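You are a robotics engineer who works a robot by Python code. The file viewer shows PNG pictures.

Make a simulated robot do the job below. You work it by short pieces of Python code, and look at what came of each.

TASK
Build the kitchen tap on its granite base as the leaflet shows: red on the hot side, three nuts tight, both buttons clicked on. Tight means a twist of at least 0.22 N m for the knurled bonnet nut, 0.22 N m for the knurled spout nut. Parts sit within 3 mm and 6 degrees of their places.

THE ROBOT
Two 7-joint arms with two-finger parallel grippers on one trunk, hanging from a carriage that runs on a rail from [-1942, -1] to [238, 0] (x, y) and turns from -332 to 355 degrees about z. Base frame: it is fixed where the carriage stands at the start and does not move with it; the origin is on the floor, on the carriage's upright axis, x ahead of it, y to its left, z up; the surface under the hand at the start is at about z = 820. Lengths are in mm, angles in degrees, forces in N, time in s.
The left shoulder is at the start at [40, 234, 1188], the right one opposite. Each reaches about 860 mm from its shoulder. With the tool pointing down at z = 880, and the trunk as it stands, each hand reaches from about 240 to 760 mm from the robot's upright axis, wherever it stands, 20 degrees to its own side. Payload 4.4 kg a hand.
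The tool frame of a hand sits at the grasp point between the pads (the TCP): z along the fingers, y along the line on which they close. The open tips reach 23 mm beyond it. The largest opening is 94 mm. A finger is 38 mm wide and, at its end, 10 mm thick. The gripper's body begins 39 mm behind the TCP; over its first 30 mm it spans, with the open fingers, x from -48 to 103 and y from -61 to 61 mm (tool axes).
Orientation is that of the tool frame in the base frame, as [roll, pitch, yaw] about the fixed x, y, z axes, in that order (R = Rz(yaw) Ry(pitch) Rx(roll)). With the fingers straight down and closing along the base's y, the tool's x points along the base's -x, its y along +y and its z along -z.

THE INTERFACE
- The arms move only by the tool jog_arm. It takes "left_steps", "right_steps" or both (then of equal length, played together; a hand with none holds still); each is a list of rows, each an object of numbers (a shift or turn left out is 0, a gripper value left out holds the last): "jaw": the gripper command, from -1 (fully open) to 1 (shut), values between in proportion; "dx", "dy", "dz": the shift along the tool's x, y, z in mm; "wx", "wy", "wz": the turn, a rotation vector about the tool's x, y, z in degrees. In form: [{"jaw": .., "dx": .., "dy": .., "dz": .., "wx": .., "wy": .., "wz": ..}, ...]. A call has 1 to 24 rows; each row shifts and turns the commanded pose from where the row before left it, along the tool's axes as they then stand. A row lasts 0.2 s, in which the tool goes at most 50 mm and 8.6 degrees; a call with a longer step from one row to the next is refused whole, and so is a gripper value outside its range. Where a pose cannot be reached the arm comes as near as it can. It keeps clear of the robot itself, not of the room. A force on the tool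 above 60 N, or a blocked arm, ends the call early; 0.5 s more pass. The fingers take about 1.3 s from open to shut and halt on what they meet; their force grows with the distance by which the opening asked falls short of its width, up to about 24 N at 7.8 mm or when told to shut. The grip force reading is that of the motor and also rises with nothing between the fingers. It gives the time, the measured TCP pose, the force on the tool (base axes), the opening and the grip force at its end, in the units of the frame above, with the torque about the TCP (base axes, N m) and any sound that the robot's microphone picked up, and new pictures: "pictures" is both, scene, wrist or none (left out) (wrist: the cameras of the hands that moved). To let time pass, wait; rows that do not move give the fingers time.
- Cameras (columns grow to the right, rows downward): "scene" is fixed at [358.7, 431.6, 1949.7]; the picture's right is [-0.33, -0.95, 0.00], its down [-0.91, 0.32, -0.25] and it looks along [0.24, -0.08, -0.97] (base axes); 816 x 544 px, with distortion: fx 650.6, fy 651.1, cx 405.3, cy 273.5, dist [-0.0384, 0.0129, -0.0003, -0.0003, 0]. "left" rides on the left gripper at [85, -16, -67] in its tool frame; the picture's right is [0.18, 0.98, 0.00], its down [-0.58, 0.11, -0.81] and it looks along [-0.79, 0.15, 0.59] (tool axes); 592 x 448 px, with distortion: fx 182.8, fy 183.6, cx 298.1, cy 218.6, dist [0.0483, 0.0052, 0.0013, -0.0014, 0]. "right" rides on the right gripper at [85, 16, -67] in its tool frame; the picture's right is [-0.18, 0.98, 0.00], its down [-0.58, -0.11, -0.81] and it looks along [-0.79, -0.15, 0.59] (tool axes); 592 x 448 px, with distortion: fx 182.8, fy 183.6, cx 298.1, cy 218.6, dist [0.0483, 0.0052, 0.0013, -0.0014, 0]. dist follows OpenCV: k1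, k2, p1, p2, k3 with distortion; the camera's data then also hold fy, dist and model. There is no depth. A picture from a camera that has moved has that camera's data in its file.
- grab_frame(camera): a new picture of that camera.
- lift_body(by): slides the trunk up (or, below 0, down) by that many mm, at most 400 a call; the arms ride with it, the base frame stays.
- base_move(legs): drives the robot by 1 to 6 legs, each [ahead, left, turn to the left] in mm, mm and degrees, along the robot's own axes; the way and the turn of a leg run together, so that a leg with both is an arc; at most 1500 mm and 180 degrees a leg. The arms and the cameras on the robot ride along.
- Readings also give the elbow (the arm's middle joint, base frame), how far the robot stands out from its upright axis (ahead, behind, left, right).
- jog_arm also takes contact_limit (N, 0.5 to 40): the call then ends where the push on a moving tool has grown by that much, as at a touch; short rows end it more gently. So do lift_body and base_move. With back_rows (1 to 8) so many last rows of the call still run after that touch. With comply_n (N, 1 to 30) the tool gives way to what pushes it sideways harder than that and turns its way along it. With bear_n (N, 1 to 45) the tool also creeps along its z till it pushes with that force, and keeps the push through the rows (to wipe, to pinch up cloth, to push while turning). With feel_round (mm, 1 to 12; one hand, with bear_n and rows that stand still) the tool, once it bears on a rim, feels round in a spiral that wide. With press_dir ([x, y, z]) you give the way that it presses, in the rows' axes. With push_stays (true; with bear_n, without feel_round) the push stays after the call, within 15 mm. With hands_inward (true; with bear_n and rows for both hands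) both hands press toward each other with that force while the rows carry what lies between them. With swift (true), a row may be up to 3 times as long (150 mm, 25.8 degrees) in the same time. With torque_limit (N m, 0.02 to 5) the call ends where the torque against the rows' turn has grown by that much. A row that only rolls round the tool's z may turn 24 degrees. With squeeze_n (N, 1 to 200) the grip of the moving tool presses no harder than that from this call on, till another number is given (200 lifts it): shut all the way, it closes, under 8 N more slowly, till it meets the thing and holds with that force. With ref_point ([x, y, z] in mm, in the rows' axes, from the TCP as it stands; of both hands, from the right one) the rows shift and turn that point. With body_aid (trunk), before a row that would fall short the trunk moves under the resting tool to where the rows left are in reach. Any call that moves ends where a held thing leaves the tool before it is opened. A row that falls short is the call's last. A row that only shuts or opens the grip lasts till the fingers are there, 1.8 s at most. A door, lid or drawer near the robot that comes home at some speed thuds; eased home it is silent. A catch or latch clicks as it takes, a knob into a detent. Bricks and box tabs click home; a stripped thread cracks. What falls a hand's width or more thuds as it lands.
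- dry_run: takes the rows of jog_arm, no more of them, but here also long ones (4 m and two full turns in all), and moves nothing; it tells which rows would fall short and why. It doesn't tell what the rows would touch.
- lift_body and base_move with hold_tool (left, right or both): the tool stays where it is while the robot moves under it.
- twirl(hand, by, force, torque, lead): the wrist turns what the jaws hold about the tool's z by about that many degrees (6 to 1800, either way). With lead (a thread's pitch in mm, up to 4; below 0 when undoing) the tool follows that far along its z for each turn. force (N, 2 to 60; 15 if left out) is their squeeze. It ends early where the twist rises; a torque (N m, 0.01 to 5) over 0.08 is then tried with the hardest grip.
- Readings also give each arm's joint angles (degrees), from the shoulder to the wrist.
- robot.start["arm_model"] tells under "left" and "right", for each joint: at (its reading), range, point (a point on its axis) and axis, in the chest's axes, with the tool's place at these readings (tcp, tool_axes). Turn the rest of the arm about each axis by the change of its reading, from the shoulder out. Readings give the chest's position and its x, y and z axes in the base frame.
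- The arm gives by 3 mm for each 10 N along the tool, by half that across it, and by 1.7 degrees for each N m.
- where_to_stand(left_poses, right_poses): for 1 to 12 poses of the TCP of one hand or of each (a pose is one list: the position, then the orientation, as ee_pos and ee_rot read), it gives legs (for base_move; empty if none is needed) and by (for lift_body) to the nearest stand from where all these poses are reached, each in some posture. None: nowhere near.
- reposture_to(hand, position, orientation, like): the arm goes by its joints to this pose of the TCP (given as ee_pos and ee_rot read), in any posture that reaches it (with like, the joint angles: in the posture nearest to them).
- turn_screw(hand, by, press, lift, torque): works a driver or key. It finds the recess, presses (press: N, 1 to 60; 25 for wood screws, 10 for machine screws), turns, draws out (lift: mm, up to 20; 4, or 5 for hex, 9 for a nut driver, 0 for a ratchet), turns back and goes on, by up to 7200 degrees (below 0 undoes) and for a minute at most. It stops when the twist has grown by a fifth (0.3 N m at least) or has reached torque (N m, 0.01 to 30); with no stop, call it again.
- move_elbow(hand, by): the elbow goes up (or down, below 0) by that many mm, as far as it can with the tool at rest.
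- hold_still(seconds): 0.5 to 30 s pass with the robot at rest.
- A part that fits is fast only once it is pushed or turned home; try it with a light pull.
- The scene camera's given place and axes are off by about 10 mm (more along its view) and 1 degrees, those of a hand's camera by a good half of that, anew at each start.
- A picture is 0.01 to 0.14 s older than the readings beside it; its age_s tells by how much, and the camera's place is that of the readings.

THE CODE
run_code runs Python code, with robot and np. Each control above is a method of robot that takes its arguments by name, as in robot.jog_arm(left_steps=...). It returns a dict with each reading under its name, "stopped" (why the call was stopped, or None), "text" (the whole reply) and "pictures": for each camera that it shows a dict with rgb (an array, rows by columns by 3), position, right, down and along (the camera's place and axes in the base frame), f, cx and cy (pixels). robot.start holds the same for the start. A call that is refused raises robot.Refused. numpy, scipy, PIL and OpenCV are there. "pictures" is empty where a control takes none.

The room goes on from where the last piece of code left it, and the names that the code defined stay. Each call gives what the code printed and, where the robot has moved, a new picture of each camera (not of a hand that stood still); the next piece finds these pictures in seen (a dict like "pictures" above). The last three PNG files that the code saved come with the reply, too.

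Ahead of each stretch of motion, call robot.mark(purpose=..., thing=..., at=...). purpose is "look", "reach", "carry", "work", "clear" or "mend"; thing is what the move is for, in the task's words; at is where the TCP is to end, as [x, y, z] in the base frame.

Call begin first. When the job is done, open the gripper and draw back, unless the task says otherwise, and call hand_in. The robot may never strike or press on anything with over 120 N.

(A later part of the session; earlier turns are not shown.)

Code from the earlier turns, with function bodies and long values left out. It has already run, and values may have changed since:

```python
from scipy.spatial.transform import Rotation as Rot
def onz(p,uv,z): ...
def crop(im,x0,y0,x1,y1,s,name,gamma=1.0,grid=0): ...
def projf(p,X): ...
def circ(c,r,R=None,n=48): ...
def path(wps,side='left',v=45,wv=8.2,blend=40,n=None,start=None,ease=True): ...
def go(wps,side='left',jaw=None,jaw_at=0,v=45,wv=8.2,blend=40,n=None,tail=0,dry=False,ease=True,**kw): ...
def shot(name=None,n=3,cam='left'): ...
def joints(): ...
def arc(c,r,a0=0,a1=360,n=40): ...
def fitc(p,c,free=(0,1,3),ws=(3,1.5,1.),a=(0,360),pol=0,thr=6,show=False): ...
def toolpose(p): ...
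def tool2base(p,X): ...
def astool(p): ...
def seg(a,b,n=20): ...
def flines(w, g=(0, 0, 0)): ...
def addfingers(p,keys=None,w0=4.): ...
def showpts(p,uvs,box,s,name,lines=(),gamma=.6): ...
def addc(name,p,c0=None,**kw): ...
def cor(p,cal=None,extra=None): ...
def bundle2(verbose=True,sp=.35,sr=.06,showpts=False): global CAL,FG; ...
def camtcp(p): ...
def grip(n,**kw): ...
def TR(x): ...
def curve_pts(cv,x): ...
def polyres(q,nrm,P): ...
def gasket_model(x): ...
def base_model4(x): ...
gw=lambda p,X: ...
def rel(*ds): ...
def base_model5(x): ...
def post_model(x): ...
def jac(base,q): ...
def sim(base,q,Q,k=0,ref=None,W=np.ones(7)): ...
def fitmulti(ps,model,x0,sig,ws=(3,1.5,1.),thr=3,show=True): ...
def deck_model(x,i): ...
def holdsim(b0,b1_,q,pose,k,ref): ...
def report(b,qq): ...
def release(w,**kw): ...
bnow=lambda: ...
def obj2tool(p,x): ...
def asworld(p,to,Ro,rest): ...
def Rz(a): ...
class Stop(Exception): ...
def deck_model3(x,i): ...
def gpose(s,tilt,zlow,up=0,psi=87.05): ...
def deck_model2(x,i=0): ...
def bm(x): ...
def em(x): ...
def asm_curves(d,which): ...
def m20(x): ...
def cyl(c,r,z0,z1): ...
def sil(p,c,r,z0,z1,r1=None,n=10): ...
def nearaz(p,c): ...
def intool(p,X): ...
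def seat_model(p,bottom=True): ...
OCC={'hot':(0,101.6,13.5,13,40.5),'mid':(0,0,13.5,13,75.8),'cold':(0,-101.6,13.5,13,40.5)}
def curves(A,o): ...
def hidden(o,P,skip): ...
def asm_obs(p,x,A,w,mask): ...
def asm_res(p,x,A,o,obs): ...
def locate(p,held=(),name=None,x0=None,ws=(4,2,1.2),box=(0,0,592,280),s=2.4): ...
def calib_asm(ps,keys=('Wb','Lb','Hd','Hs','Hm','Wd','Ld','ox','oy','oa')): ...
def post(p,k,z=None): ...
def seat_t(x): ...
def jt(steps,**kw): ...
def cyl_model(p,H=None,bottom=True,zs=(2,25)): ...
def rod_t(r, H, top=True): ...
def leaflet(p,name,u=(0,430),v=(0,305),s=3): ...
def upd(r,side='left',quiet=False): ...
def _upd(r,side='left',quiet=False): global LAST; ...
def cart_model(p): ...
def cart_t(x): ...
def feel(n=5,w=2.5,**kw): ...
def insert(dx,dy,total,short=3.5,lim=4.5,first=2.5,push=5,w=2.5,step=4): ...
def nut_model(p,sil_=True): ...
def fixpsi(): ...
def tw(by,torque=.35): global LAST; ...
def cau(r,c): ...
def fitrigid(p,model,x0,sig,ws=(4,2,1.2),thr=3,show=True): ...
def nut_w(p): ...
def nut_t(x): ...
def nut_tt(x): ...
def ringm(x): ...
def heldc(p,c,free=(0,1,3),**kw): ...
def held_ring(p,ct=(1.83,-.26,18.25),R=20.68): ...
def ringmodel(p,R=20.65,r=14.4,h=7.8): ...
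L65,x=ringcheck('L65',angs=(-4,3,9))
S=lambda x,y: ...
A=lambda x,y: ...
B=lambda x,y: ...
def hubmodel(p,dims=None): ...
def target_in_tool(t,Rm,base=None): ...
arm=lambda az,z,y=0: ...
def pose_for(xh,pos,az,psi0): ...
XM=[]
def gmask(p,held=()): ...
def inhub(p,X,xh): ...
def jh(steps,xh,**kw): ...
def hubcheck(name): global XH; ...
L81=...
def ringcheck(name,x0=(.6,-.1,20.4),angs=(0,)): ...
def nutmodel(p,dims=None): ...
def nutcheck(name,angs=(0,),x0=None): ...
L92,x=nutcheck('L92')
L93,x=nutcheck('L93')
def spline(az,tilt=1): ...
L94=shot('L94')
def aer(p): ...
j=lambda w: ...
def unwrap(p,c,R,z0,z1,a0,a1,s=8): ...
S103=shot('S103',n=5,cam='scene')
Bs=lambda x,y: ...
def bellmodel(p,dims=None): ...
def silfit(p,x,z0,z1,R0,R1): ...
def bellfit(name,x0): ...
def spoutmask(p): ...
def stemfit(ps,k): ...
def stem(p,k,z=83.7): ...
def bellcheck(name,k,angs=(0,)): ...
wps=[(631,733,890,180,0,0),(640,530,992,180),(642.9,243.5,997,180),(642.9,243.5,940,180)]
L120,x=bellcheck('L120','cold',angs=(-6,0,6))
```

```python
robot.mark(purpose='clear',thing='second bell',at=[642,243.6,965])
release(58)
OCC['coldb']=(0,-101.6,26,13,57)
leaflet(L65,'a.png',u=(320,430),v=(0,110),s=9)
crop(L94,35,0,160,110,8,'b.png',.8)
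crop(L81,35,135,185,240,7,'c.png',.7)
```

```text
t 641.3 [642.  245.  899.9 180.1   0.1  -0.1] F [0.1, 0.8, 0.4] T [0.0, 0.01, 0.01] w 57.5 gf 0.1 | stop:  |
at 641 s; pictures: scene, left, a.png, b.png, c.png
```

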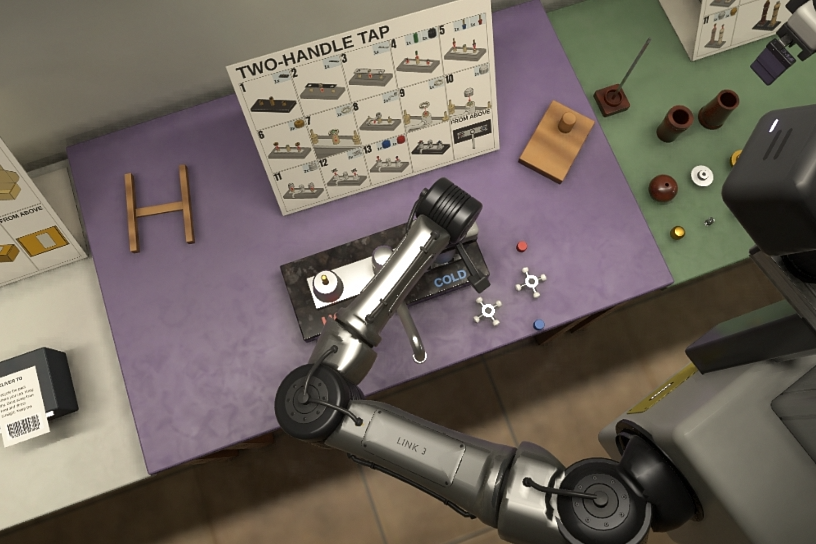

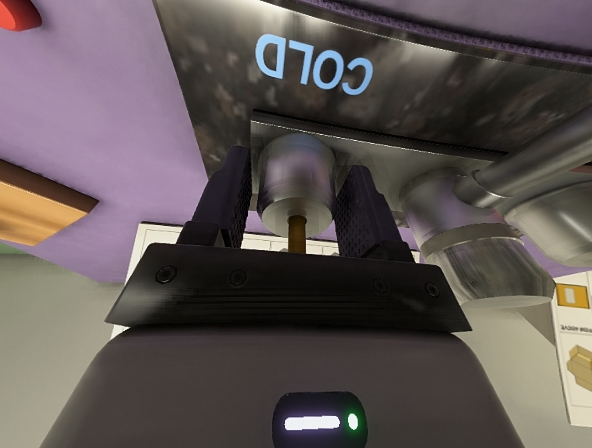

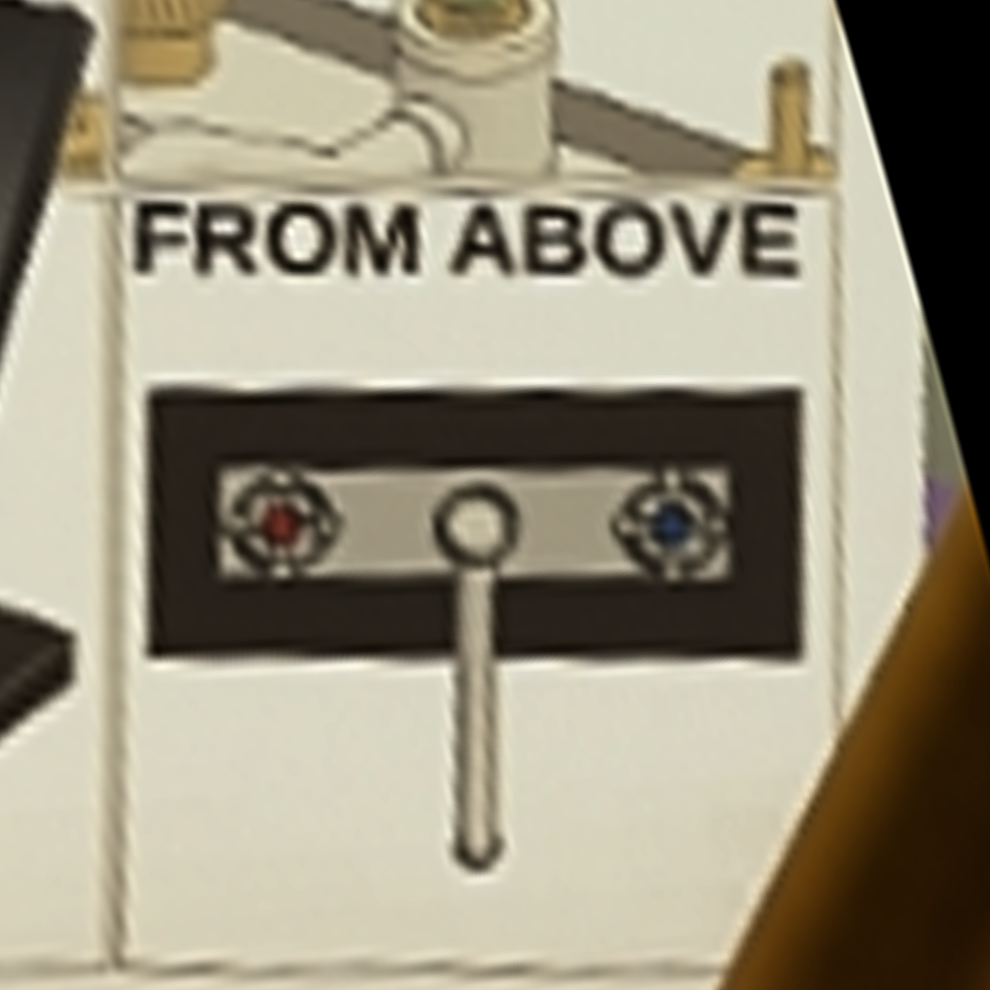

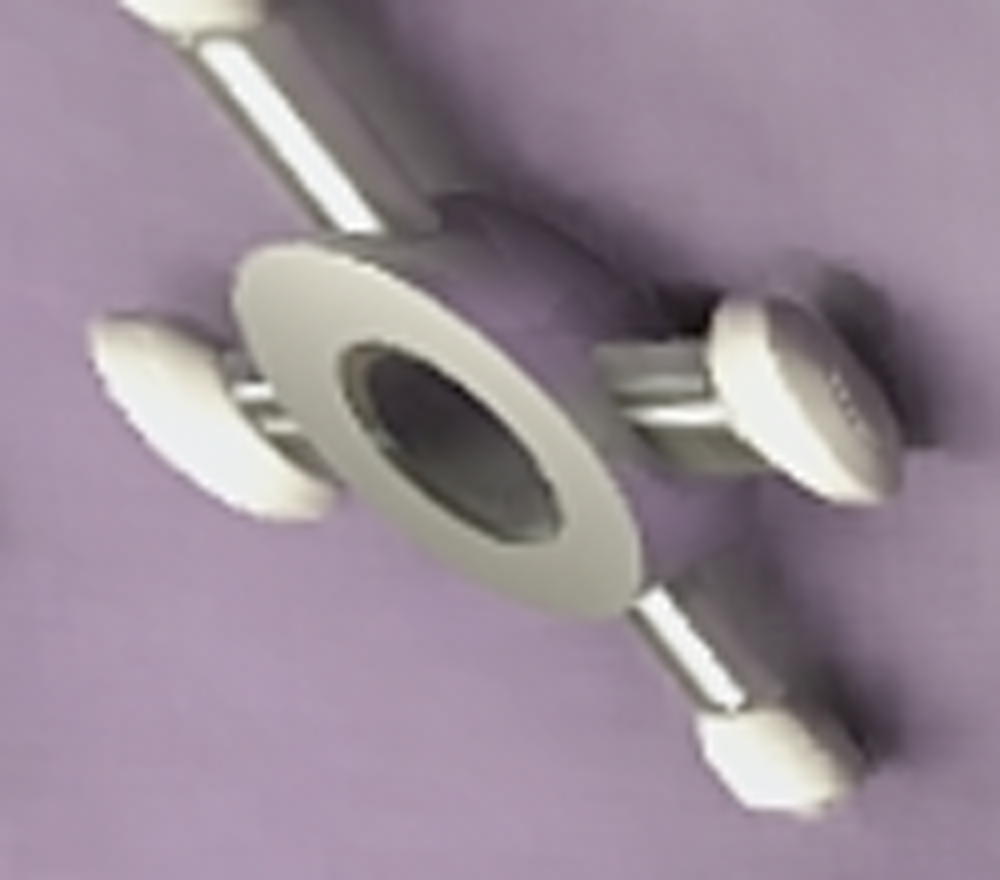

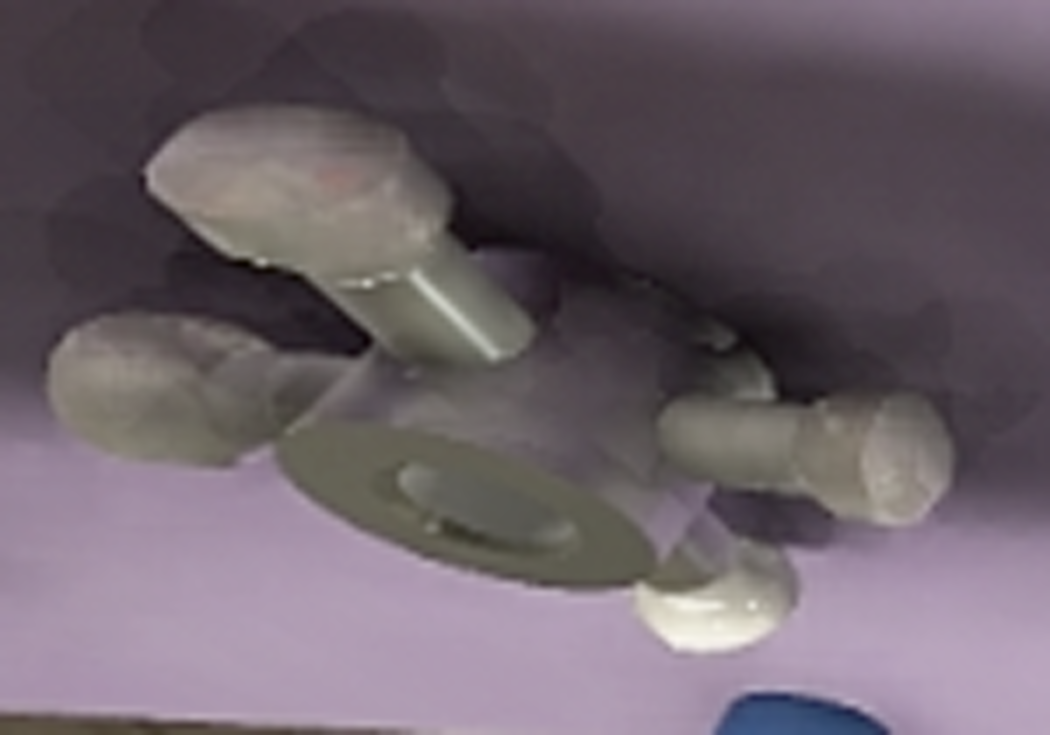

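```python
r=robot.lift_body(by=75); _upd(r); joints()
S121=shot('S121',n=5,cam='scene'); L121=shot('L121')
crop(S103,460,255,560,340,11,'a.png',1.3)
def handle_scene(p,c,a0):
    # knob centres by white blob centroids on the plane of the arms
    out=[]
    for k in range(4):
        a=np.radians(a0+90*k); uv=projf(cor(p),np.array([c[0]+27*np.cos(a),c[1]+27*np.sin(a),831.]))
        for it in range(4):
            X,Y=np.meshgrid(np.arange(int(uv[0])-5,int(uv[0])+7),np.arange(int(uv[1])-5,int(uv[1])+7)); im=p['rgb'][Y,X].astype(float)
            w=np.clip(im[...,1]-140,0,None)*(np.hypot(X-uv[0],Y-uv[1])<3.8); uv=np.array([(w*X).sum(),(w*Y).sum()])/w.sum()
        out.append(onz(cor(p),uv,832.))
    P=np.array(out); cc=P.mean(0); d=P-cc; ang=np.degrees(np.arctan2(d[:,1],d[:,0]))-90*np.arange(4); ang=(ang+180)%360-180
    print(cc,ang,ang.mean(),np.hypot(d[:,0],d[:,1])); return cc,ang.mean()
H1=handle_scene(S103,(519.4,200.1),13); H2=handle_scene(S103,(542,108.8),2)
```

```text
t 642.8 [641.9 244.1 974.1 180.1   0.1  -0.1] F [0.9, -0.2, 0.5] T [0.0, 0.02, 0.0] w 57.5 gf 0.1 | stop:  | 
[64.3, 36.4, -78.4, 111.6, 69.4, -93.6, 57.5] elbow [443.0, 501.3, 1129.8] chest [234.7, 0.9, 1260.9] [237.5, -1.2, 14.8]
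[519.79 199.31 832.  ] [14.8  15.21 15.05 15.5 ] 15.140140600035174 [23.93 24.07 24.06 23.96]
[542.37 108.12 832.  ] [1.85 1.95 1.47 2.25] 1.8817129348364858 [23.51 24.09 23.64 24.25]
at 643 s; pictures: scene, right, left, a.png
```

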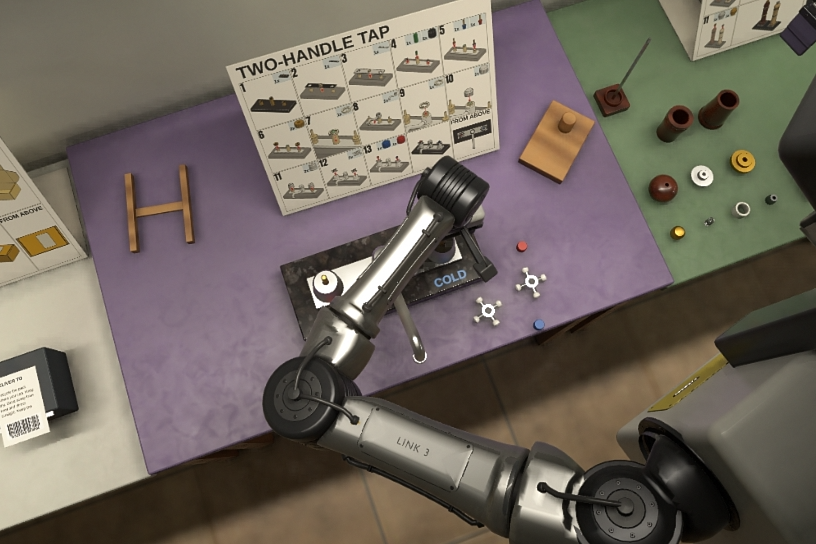

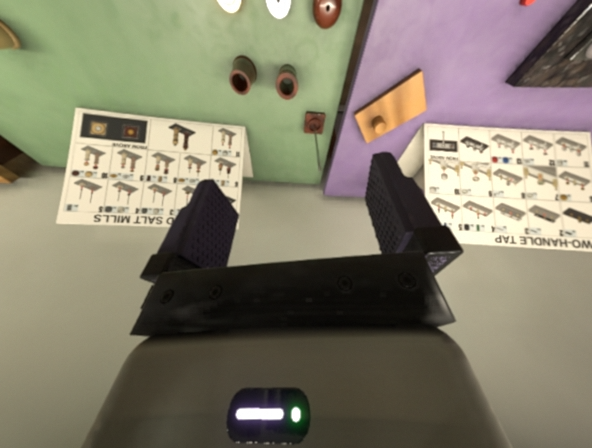

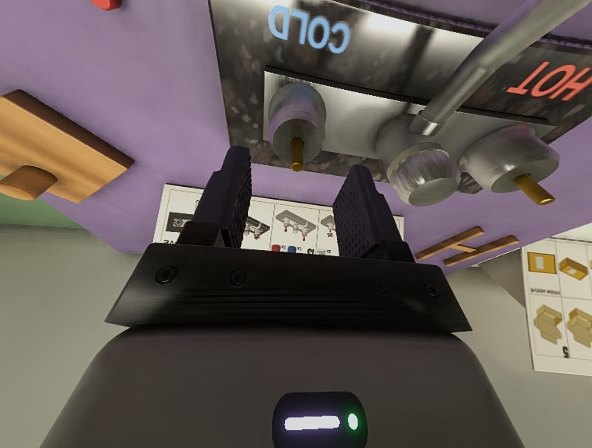

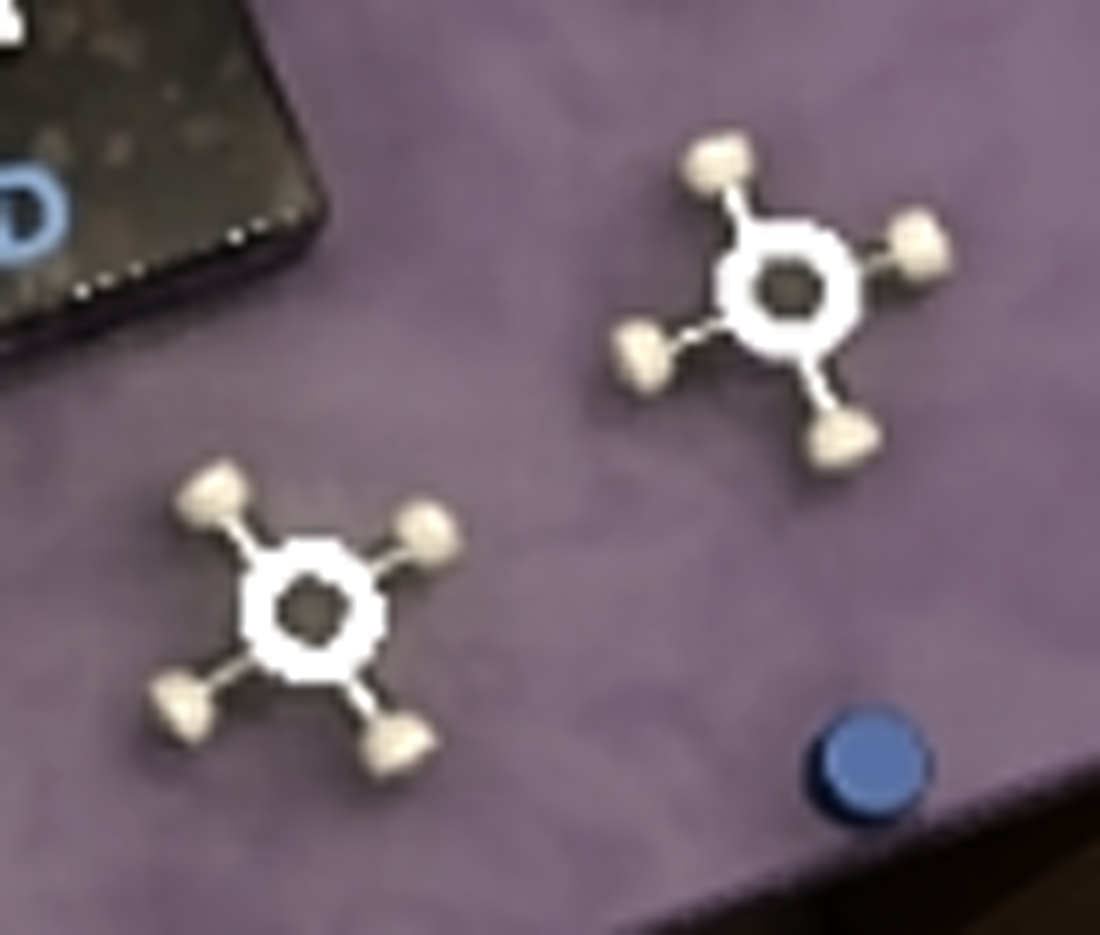

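```python
robot.mark(purpose='reach',thing='first handle',at=[519.7,199.5,846])
wps=[(545,205,965,157,0,0),(519.7,199.5,915,150.1),(519.7,199.5,872,150.1)]
go(wps,jaw=57,blend=[40,20],v=36,dry=True)
go(wps,jaw=57,blend=[40,20],v=36); joints()
L122=shot('L122')
c,u=fitc(L122,[519.7,199.5,840,11.7],ws=(6,3,1.5,1),thr=3,show=True); c2,u2=fitc(L122,[c[0],c[1],840,5.7],ws=(2,1.5,1),thr=3,show=True); print(intool(L122,c[:3]))
showpts(L122,[u,u2],(235,100,365,220),8,'a.png',[circ(c[:3],c[3]),circ(c2[:3],c2[3]),circ([c[0],c[1],820.5],c[3])])
```

```text
8 rows: every row is in reach
t 644.9 [518.5 196.8 871.6 149.9  -0.2   0.2] F [-0.9, -0.5, -0.1] T [-0.02, 0.01, 0.01] w 57.5 gf 0.1 | stop:  | 
[53.6, 38.0, -92.2, 124.8, 52.2, -86.4, 43.5] elbow [405.2, 500.2, 1072.4] chest [234.6, 0.2, 1259.0] [237.6, -1.2, 14.8]
fit [517.63 200.09 840.    10.88] n 36 / 38 rms 0.16
fit [517.62 200.   840.     5.99] n 38 / 39 rms 0.23
[ 3.23  2.33 30.73]
at 645 s; pictures: scene, left, a.png
```

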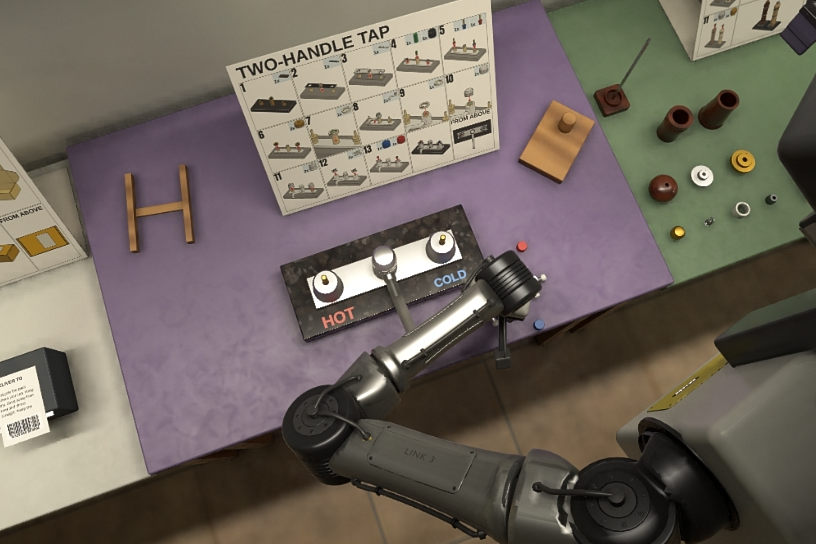

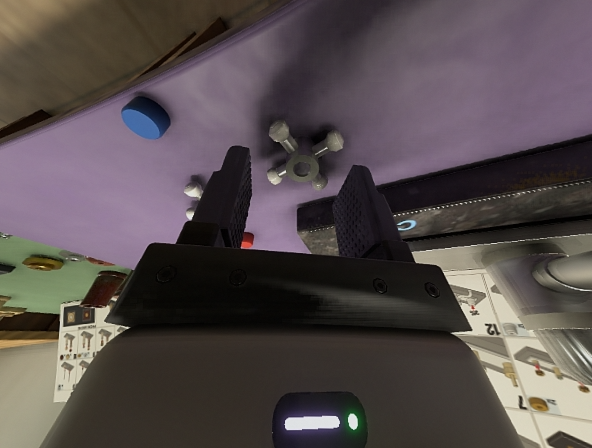

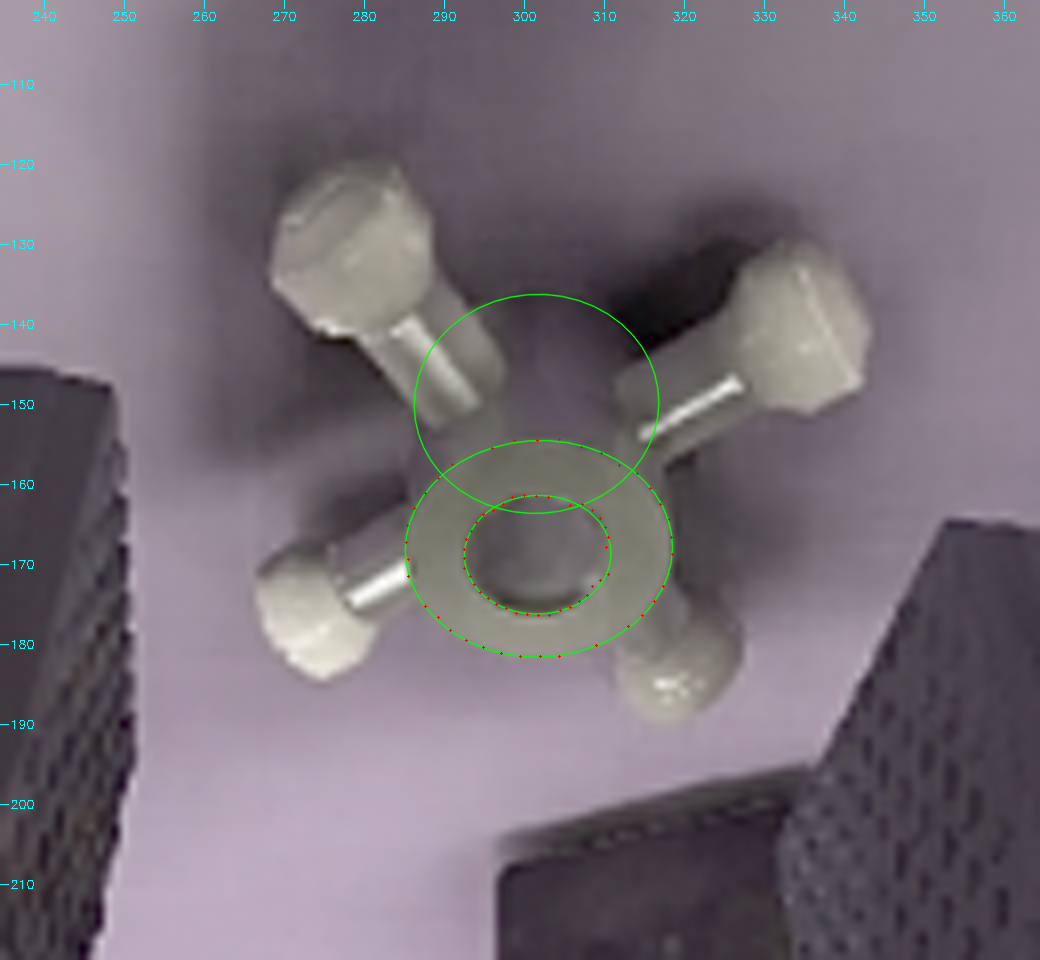

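```python
for z in (836,838,840):
    print(z,[fitc(p,[519.4,200,z,11],ws=(4,2,1),thr=3)[0].round(1) for p in (L122,L94,L93,L92,S103)])
c=np.array([519,199.6,838.])
az=nearaz(L122,c)
cc,u=fitc(L122,[518.6,199.5,838.5,11.0],ws=(2,1),thr=3,show=True)
cb,ub=fitc(L122,[cc[0],cc[1],820.5,cc[3]],free=(2,),a=(az-22,az+22),ws=(3,1.5),thr=1.5,show=True)
showpts(L122,[ub],(270,120,335,190),14,'a.png',[circ(cb[:3],cb[3])],gamma=.55)
```

```text
836 [array([520.8, 199.1, 836. ,  11.3]), array([520.2, 197.5, 836. ,  11.3]), array([520.3, 202.7, 836. ,  11.1]), array([516.7, 198.9, 836. ,  11.1]), array([519.9, 199.2, 836. ,  11.6])]
838 [array([519.2, 199.6, 838. ,  11.1]), array([519.4, 199. , 838. ,  11.1]), array([518.9, 197.9, 838. ,  11.6]), array([519. , 200.3, 838. ,  11. ]), array([519.6, 199.6, 838. ,  11.6])]
840 [array([517.6, 200.1, 840. ,  10.9]), array([518.6, 200.5, 840. ,  11. ]), array([519.8, 200.3, 840. ,  11.5]), array([521.4, 201.8, 840. ,  10.9]), array([519.3, 200. , 840. ,  11.6])]
fit [518.81 199.71 838.5   11.05] n 36 / 38 rms 0.16
fit [518.81 199.71 818.25  11.05] n 40 / 40 rms 0.24
at 645 s; pictures: a.png
```

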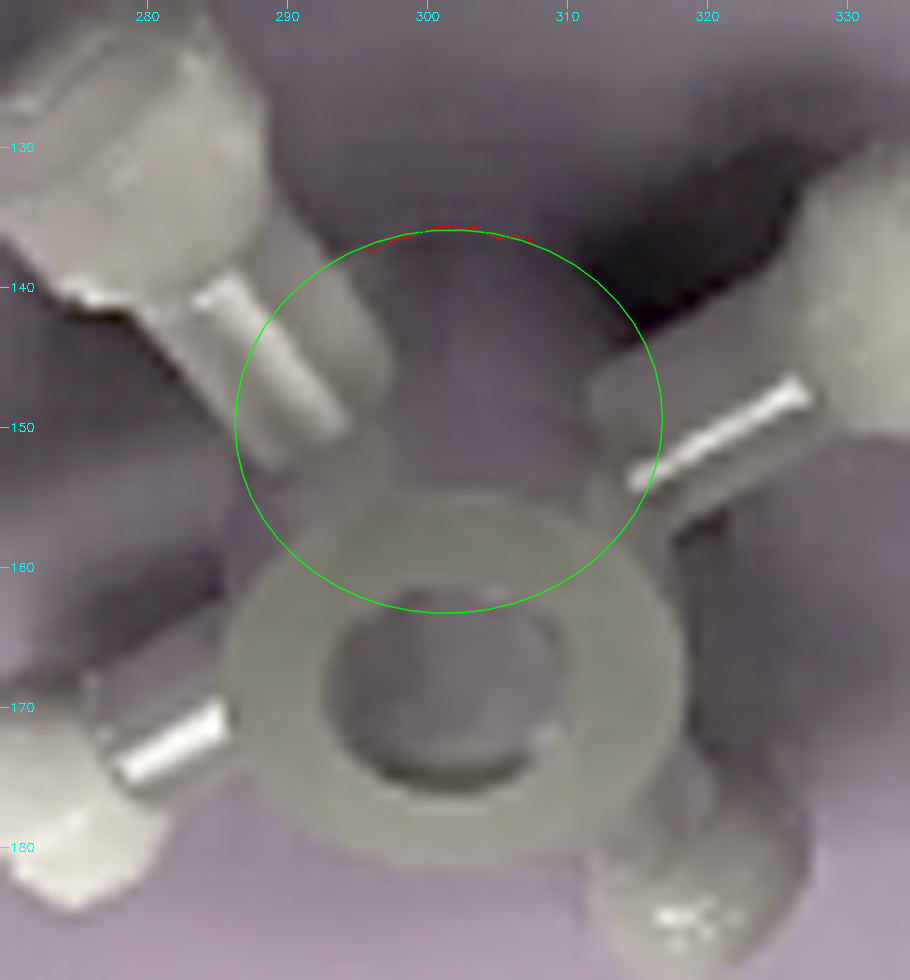

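```python
jt([(2.4,2.5,25.7,3)])
HDm=(11.0,6.05,20.)
def handlemodel(p,dims=HDm,low=True):
    def model(x):
        R,r,h=dims
        Rm=Rot.from_euler('xy',x[3:5],degrees=True).as_matrix()
        f=lambda P: tool2base(p,P@Rm.T+x[:3])
        out=[(f(arc([0,0,0],R)),0),(f(arc([0,0,0],r,n=24)),0)]
        if low: out.append((f(arc([0,0,h],R,-28,8,8)),0))
        return out
    return model
def handlefit(name,x0,sig=(3,3,3,1,1),ws=(5,3,1.5,1.2)):
    p=shot(name); M=handlemodel(p); x,U=fitrigid(p,M,x0,sig,ws=ws,thr=2); showpts(p,U,(235,120,365,240),8,'a.png',[P for P,_ in M(x)]); return p,x
L123,x=handlefit('L123',[0,0,6,0,0]); print(tool2base(L123,x[:3]))
```

```text
t 645.9 [518.4 201.5 846.5 150.1  -0.3   0. ] F [-0.4, 0.0, 0.2] T [-0.03, 0.02, 0.01] w 57.5 gf 0.2 | stop:  | 
rigid [-0.16 -0.42  7.08 -0.15  0.18] n 73 / 74 rms 0.17
[518.52 200.38 839.61]
at 646 s; pictures: scene, left, a.png
```

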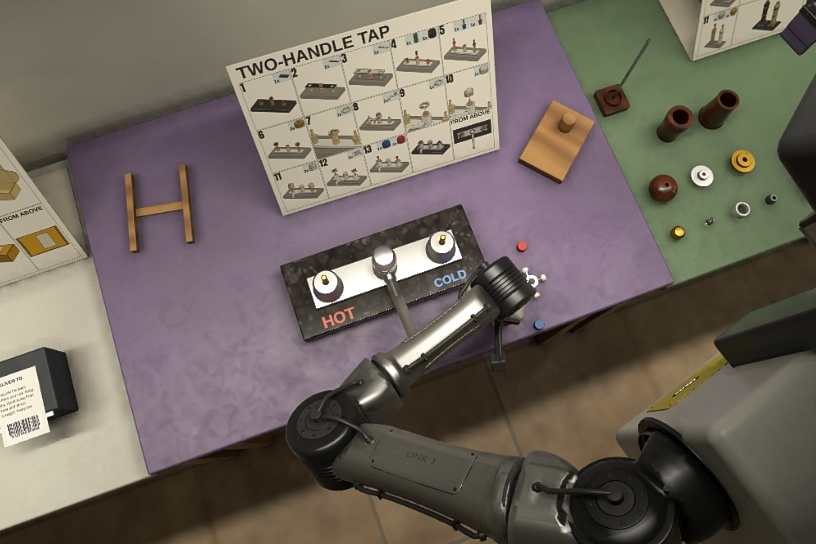

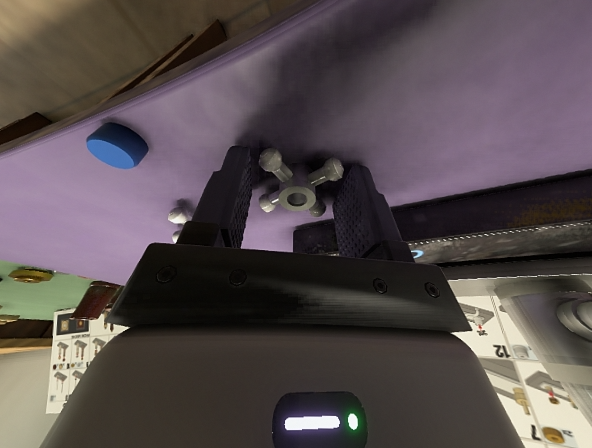

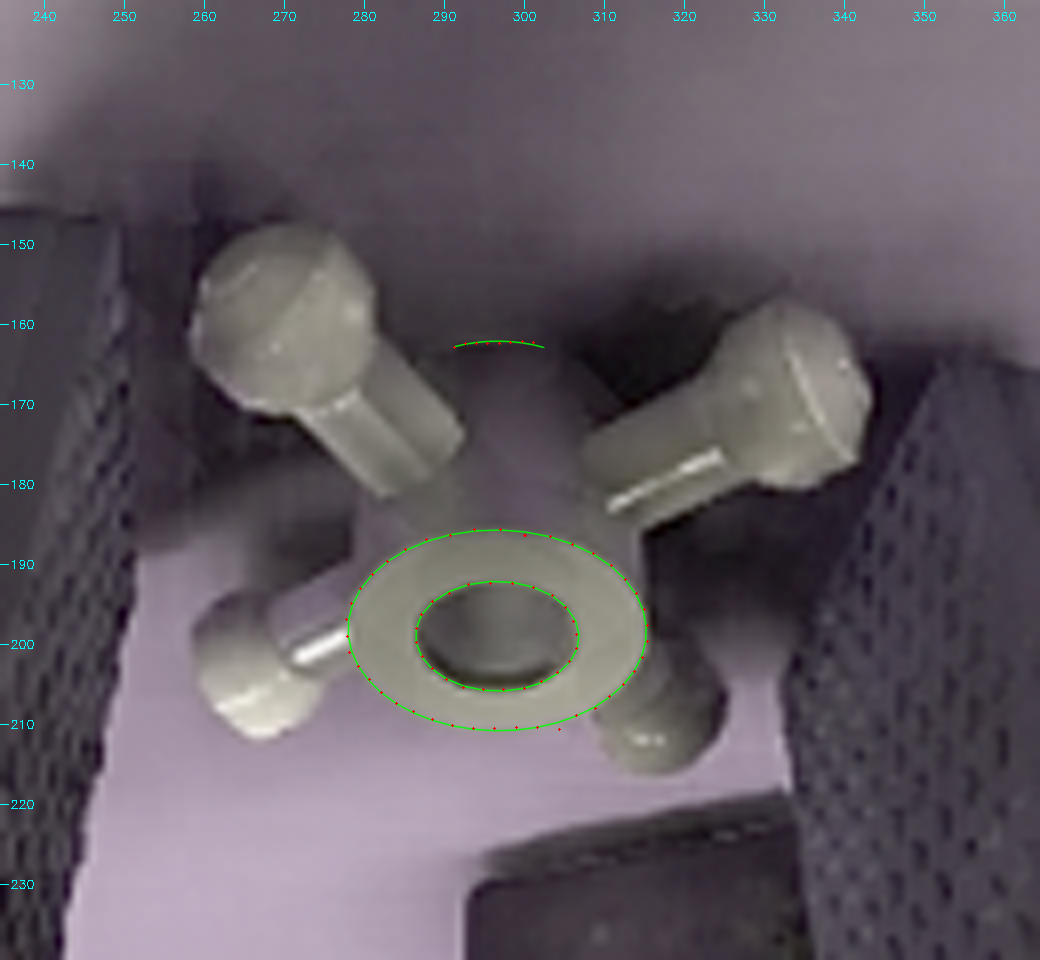

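```python
grip(200)
L124,x=handlefit('L124',[0,-.1,7,0,0],sig=(2,2,1,3,3))
```

```text
t 647.0 [518.4 201.4 846.3 150.1  -0.3   0. ] F [-0.7, 0.4, -0.3] T [-0.01, 0.02, 0.01] w 45.8 gf 24.1 | stop:  | 
rigid [ 0.14 -0.07  6.84 -0.05  0.39] n 73 / 74 rms 0.22
at 647 s; pictures: scene, left, a.png
```

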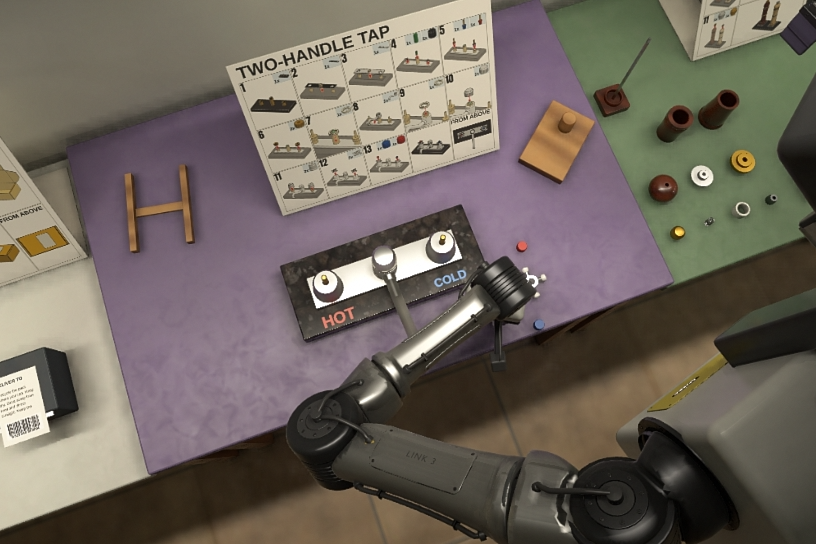

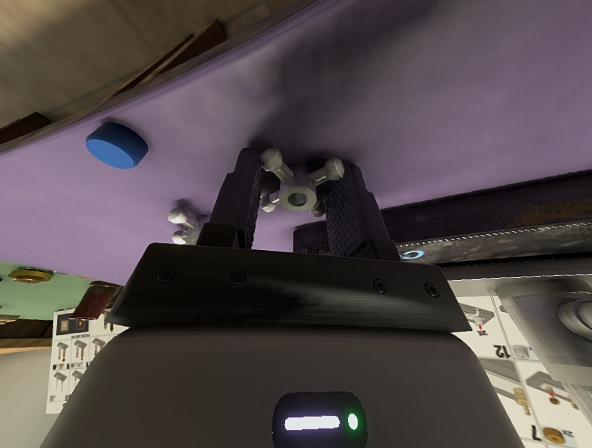

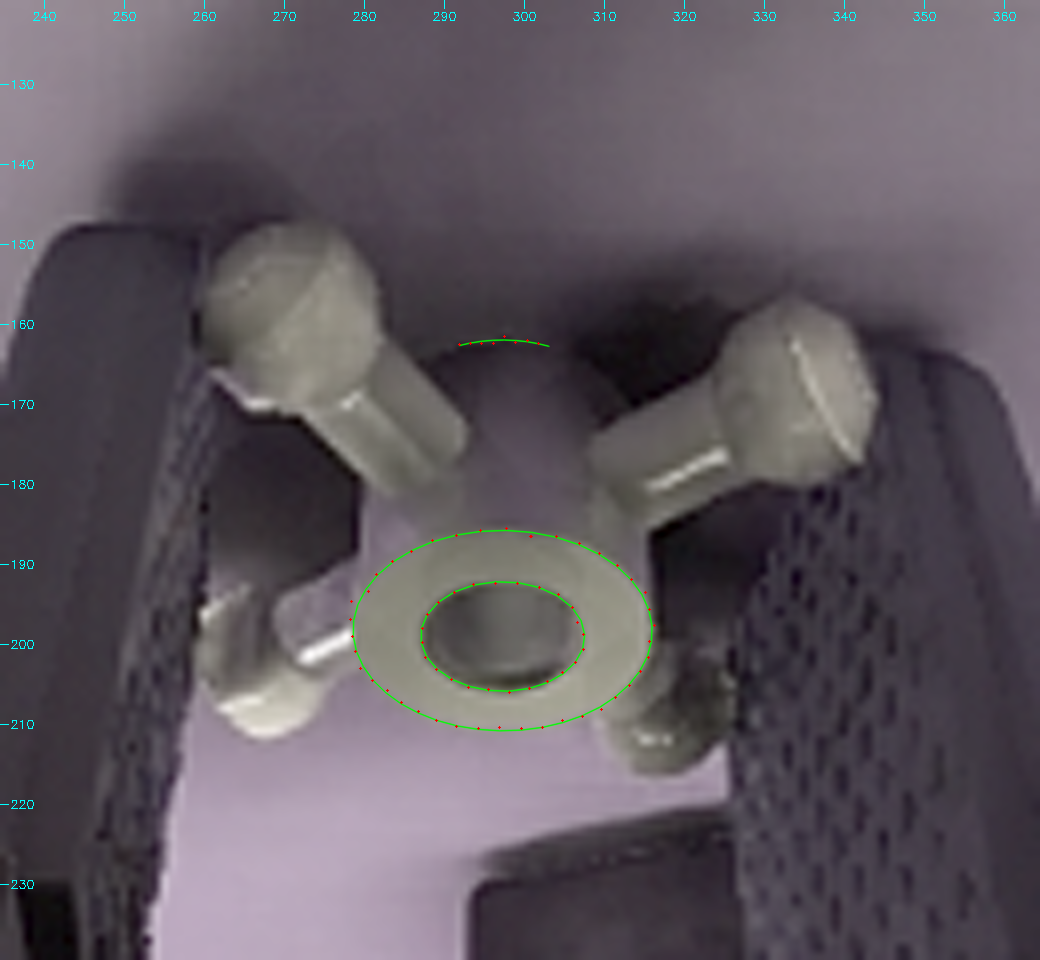

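```python
robot.mark(purpose='carry',thing='first handle',at=[644.4,446.8,934])
XHa=np.array([0,-.07,6.95,0,0])
wps=[(522,205,975,149,0,0),(636,437,1003,135.5),(644.4,446.8,968,135)]
go(wps,blend=[55,18],v=28); joints()
def handlecheck(name,k,angs=(0,),extra=[]):
    p=shot(name); XM[:]=spoutmask(p)
    locate(p,held=[(0,0,12,6,28),(0,0,31,11,23)],name='b.png'); XM[:]=[]
    m=stem(p,k); print('stem top',intool(p,m),'bell top',intool(p,stem(p,k,55.9)))
    M=handlemodel(p)
    res=[fitrigid(p,M,list(XHa[:3])+[0,a],[1.5,1,.4,2,6],ws=(3,2,1.2),thr=2,show=False) for a in angs]
    x,U=max(res,key=lambda t:sum(len(u) for u in t[1])); print('handle',x,[sum(len(u) for u in t[1]) for t in res])
    showpts(p,U,(235,110,365,240),8,'a.png',[P for P,_ in M(x)]+[circ(m,4.4),circ(stem(p,k,55.9),19.2)]+sil(p,m,4.42,m[2]-28,m[2]))
    return p,x
L125,x=handlecheck('L125','hot')
```

```text
t 649.0 [542.3 246.9 980.1 146.3   0.1   0.1] F [-0.3, 0.0, -0.1] T [0.02, 0.02, 0.03] w 0.2 gf 18.8 | stop: stopped in row 8 (left hand): the held thing left the tool | 
Traceback (most recent call last):
  File "code173", line 4, in <module>
    go(wps,blend=[55,18],v=28); joints()
    ~~^^^^^^^^^^^^^^^^^^^^^^^^
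  File "code9", line 58, in go
    upd(r,side)
    ~~~^^^^^^^^
  File "code65", line 5, in upd
    if r['stopped'] and not any(s in r['stopped'] for s in OKS): raise Stop(r['stopped'])
                                                                 ^^^^^^^^^^^^^^^^^^^^^^^^
Stop: stopped in row 8 (left hand): the held thing left the tool; the commanded pose is now the measured one
at 649 s; pictures: scene, left
```

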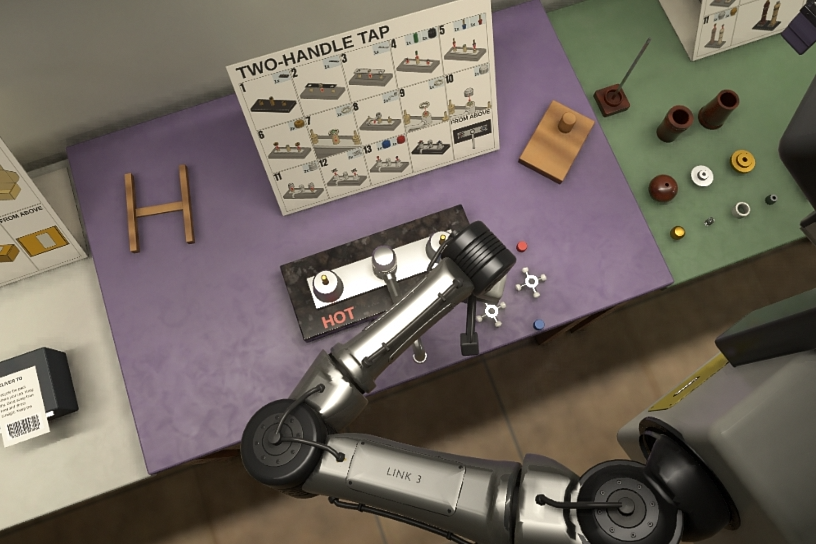

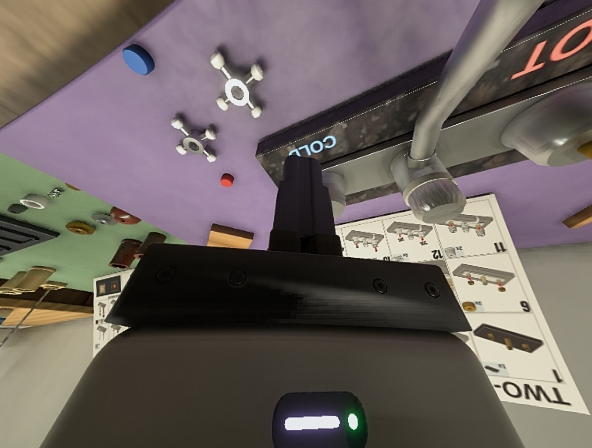

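```python
joints()
S125=shot('S125',n=5,cam='scene'); L125=shot('L125')
q=cor(astool(L123))
for z in (14,15,16,17,18,19,20):
    P=np.array([onz(q,uv,z) for uv in [(269.7,159.2),(333,168.8),(266.7,202.2),(317.3,208.2)]]); print(z,P.mean(0).round(2),np.hypot(*(P-P.mean(0))[:,:2].T).round(1))
g=onz(cor(L125),(237,93),839); print(g)
c,u=fitc(L125,[g[0],g[1],839,11],ws=(3,2,1),thr=3,show=True)
K=np.array([onz(cor(L125),uv,830.) for uv in [(218,60),(256,72),(256,112),(219,104)]]); print(K.mean(0),np.degrees(np.arctan2(*(K-K.mean(0))[:,1::-1].T)))
showpts(L125,[u],(195,40,285,130),10,'a.png',[circ(c[:3],c[3])])
crop(S125,460,255,560,340,11,'b.png',1.3)
```

```text
[64.7, 45.7, -83.8, 130.7, 69.0, -92.2, 35.0] elbow [398.2, 538.9, 1140.9] chest [234.8, 0.1, 1259.4] [237.6, -1.2, 14.8]
14 [ 2.78 -0.9  14.  ] [24.  23.9 24.1 24.3]
15 [ 1.81 -0.74 15.  ] [24.3 24.2 24.4 24.6]
16 [ 0.84 -0.57 16.  ] [24.6 24.5 24.7 24.9]
17 [-0.13 -0.4  17.  ] [24.9 24.8 25.  25.2]
18 [-1.1  -0.23 18.  ] [25.2 25.1 25.3 25.5]
19 [-2.07 -0.06 19.  ] [25.5 25.4 25.6 25.8]
20 [-3.04  0.11 20.  ] [25.8 25.7 25.9 26.1]
[514.73 194.61 839.  ]
fit [514.42 194.6  839.    11.18] n 41 / 41 rms 0.19
[514.27 193.82 830.  ] [-175.06   99.64   10.57  -82.96]
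at 649 s; pictures: a.png, b.png
```

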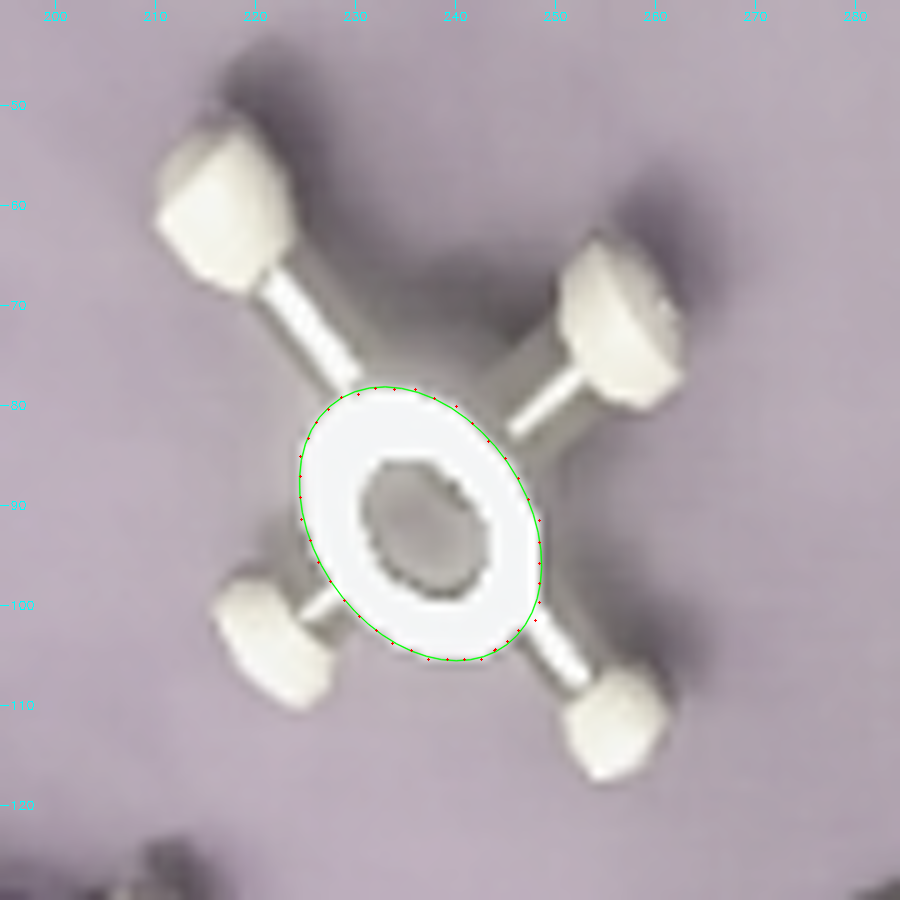

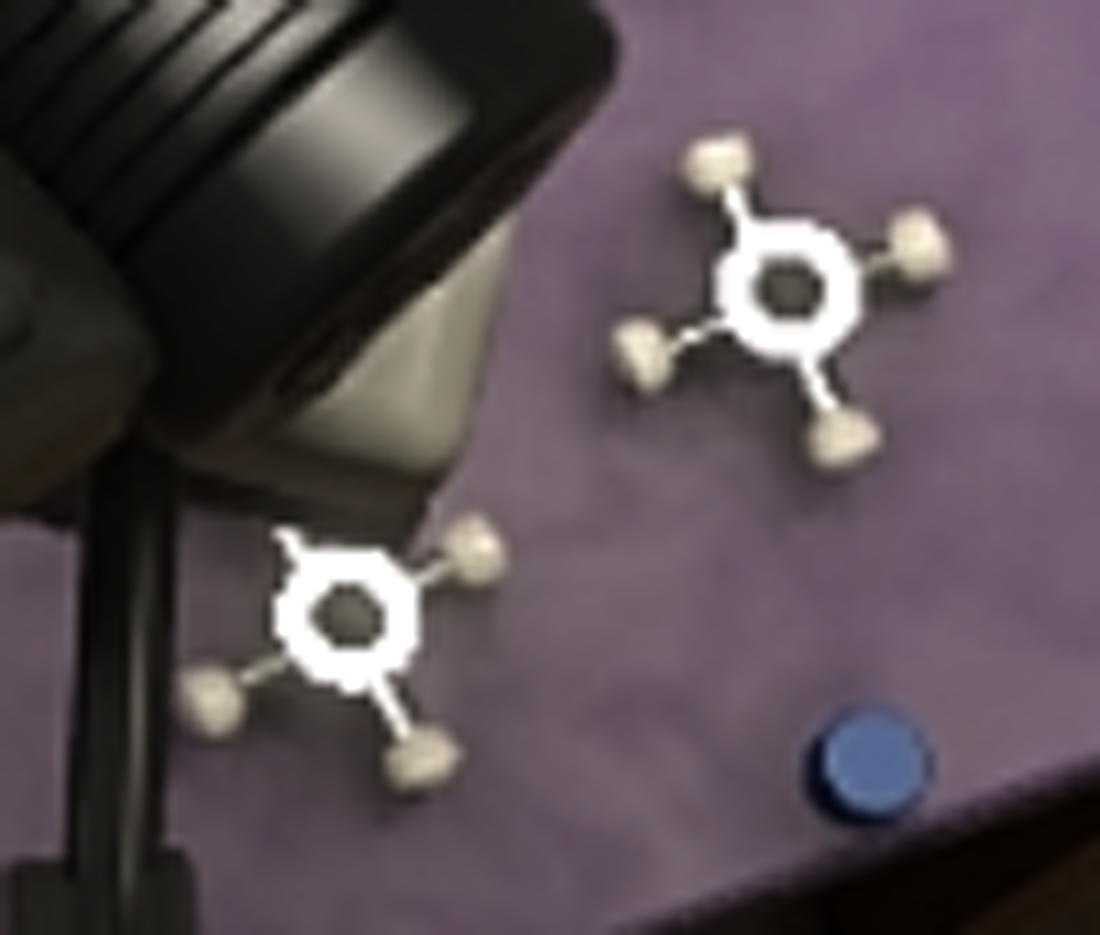

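```python
K=np.array([onz(cor(L125),uv,829.) for uv in [(216.5,60.3),(256.5,71.8),(256,111.8),(222,103.8)]]); a=np.degrees(np.arctan2(*(K-K.mean(0))[:,1::-1].T)); print(K.mean(0),a,np.mean(a%90))
yaw=np.mean(a%90)
robot.mark(purpose='mend',thing='first handle',at=[514.5,194.5,844])
wps=[(516,198,925,176,0,0),(514.5,194.5,871,180+yaw,0,0)]
go(wps,jaw=72,blend=25,v=25,dry=True)
go(wps,jaw=72,blend=25,v=25); joints()
L126,x=handlefit('L126',list(intool(shot('tmp',n=1),[514.5,194.5,839.3]))+[0,0])
def knobyaw(p,x):
    q=cor(astool(p)); out=[]
    def model(v):
        Rm=Rot.from_euler('xy',x[3:5],degrees=True).as_matrix(); L=[]
        cam=Rm.T@(q['position']-x[:3])
        for k in range(4):
            a=np.radians(v[0]+90*k); d=np.array([np.cos(a),np.sin(a),0]); c0=np.array([0,0,10.]); n=np.cross(d,c0+16*d-cam); n/=np.linalg.norm(n)
            if k==2 and abs(v[0])<20: continue
            for s in(1,-1): L.append((tool2base(p,seg(c0+13.5*d+s*v[1]*n,c0+18.5*d+s*v[1]*n,6)@Rm.T+x[:3]),0))
        return L
    return model
showpts(L126,[],(235,100,365,220),8,'b.png',[P for P,_ in knobyaw(L126,x)([0,3.7])]+[tool2base(L126,circ([x[0]+25*np.cos(a),x[1]+25*np.sin(a),x[2]+10],5.6)) for a in np.radians([0,90,180,270])])
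```

```text
[514.63 194.   829.  ] [-170.6    99.86    9.65  -80.25] 9.667281823826304
8 rows: every row is in reach
t 650.9 [514.3 197.  870.8 189.8   0.1   0.1] F [0.8, -0.3, -0.1] T [-0.02, 0.01, 0.02] w 71.8 gf 0.1 | stop:  | 
[48.0, 38.1, -86.5, 125.2, 50.2, -90.3, 80.8] elbow [385.3, 496.9, 1053.9] chest [235.1, -0.7, 1262.0] [237.5, -1.2, 14.8]
rigid [-1.24 -1.53 31.23  0.11  0.41] n 64 / 71 rms 0.27
at 651 s; pictures: scene, left, a.png, b.png
```

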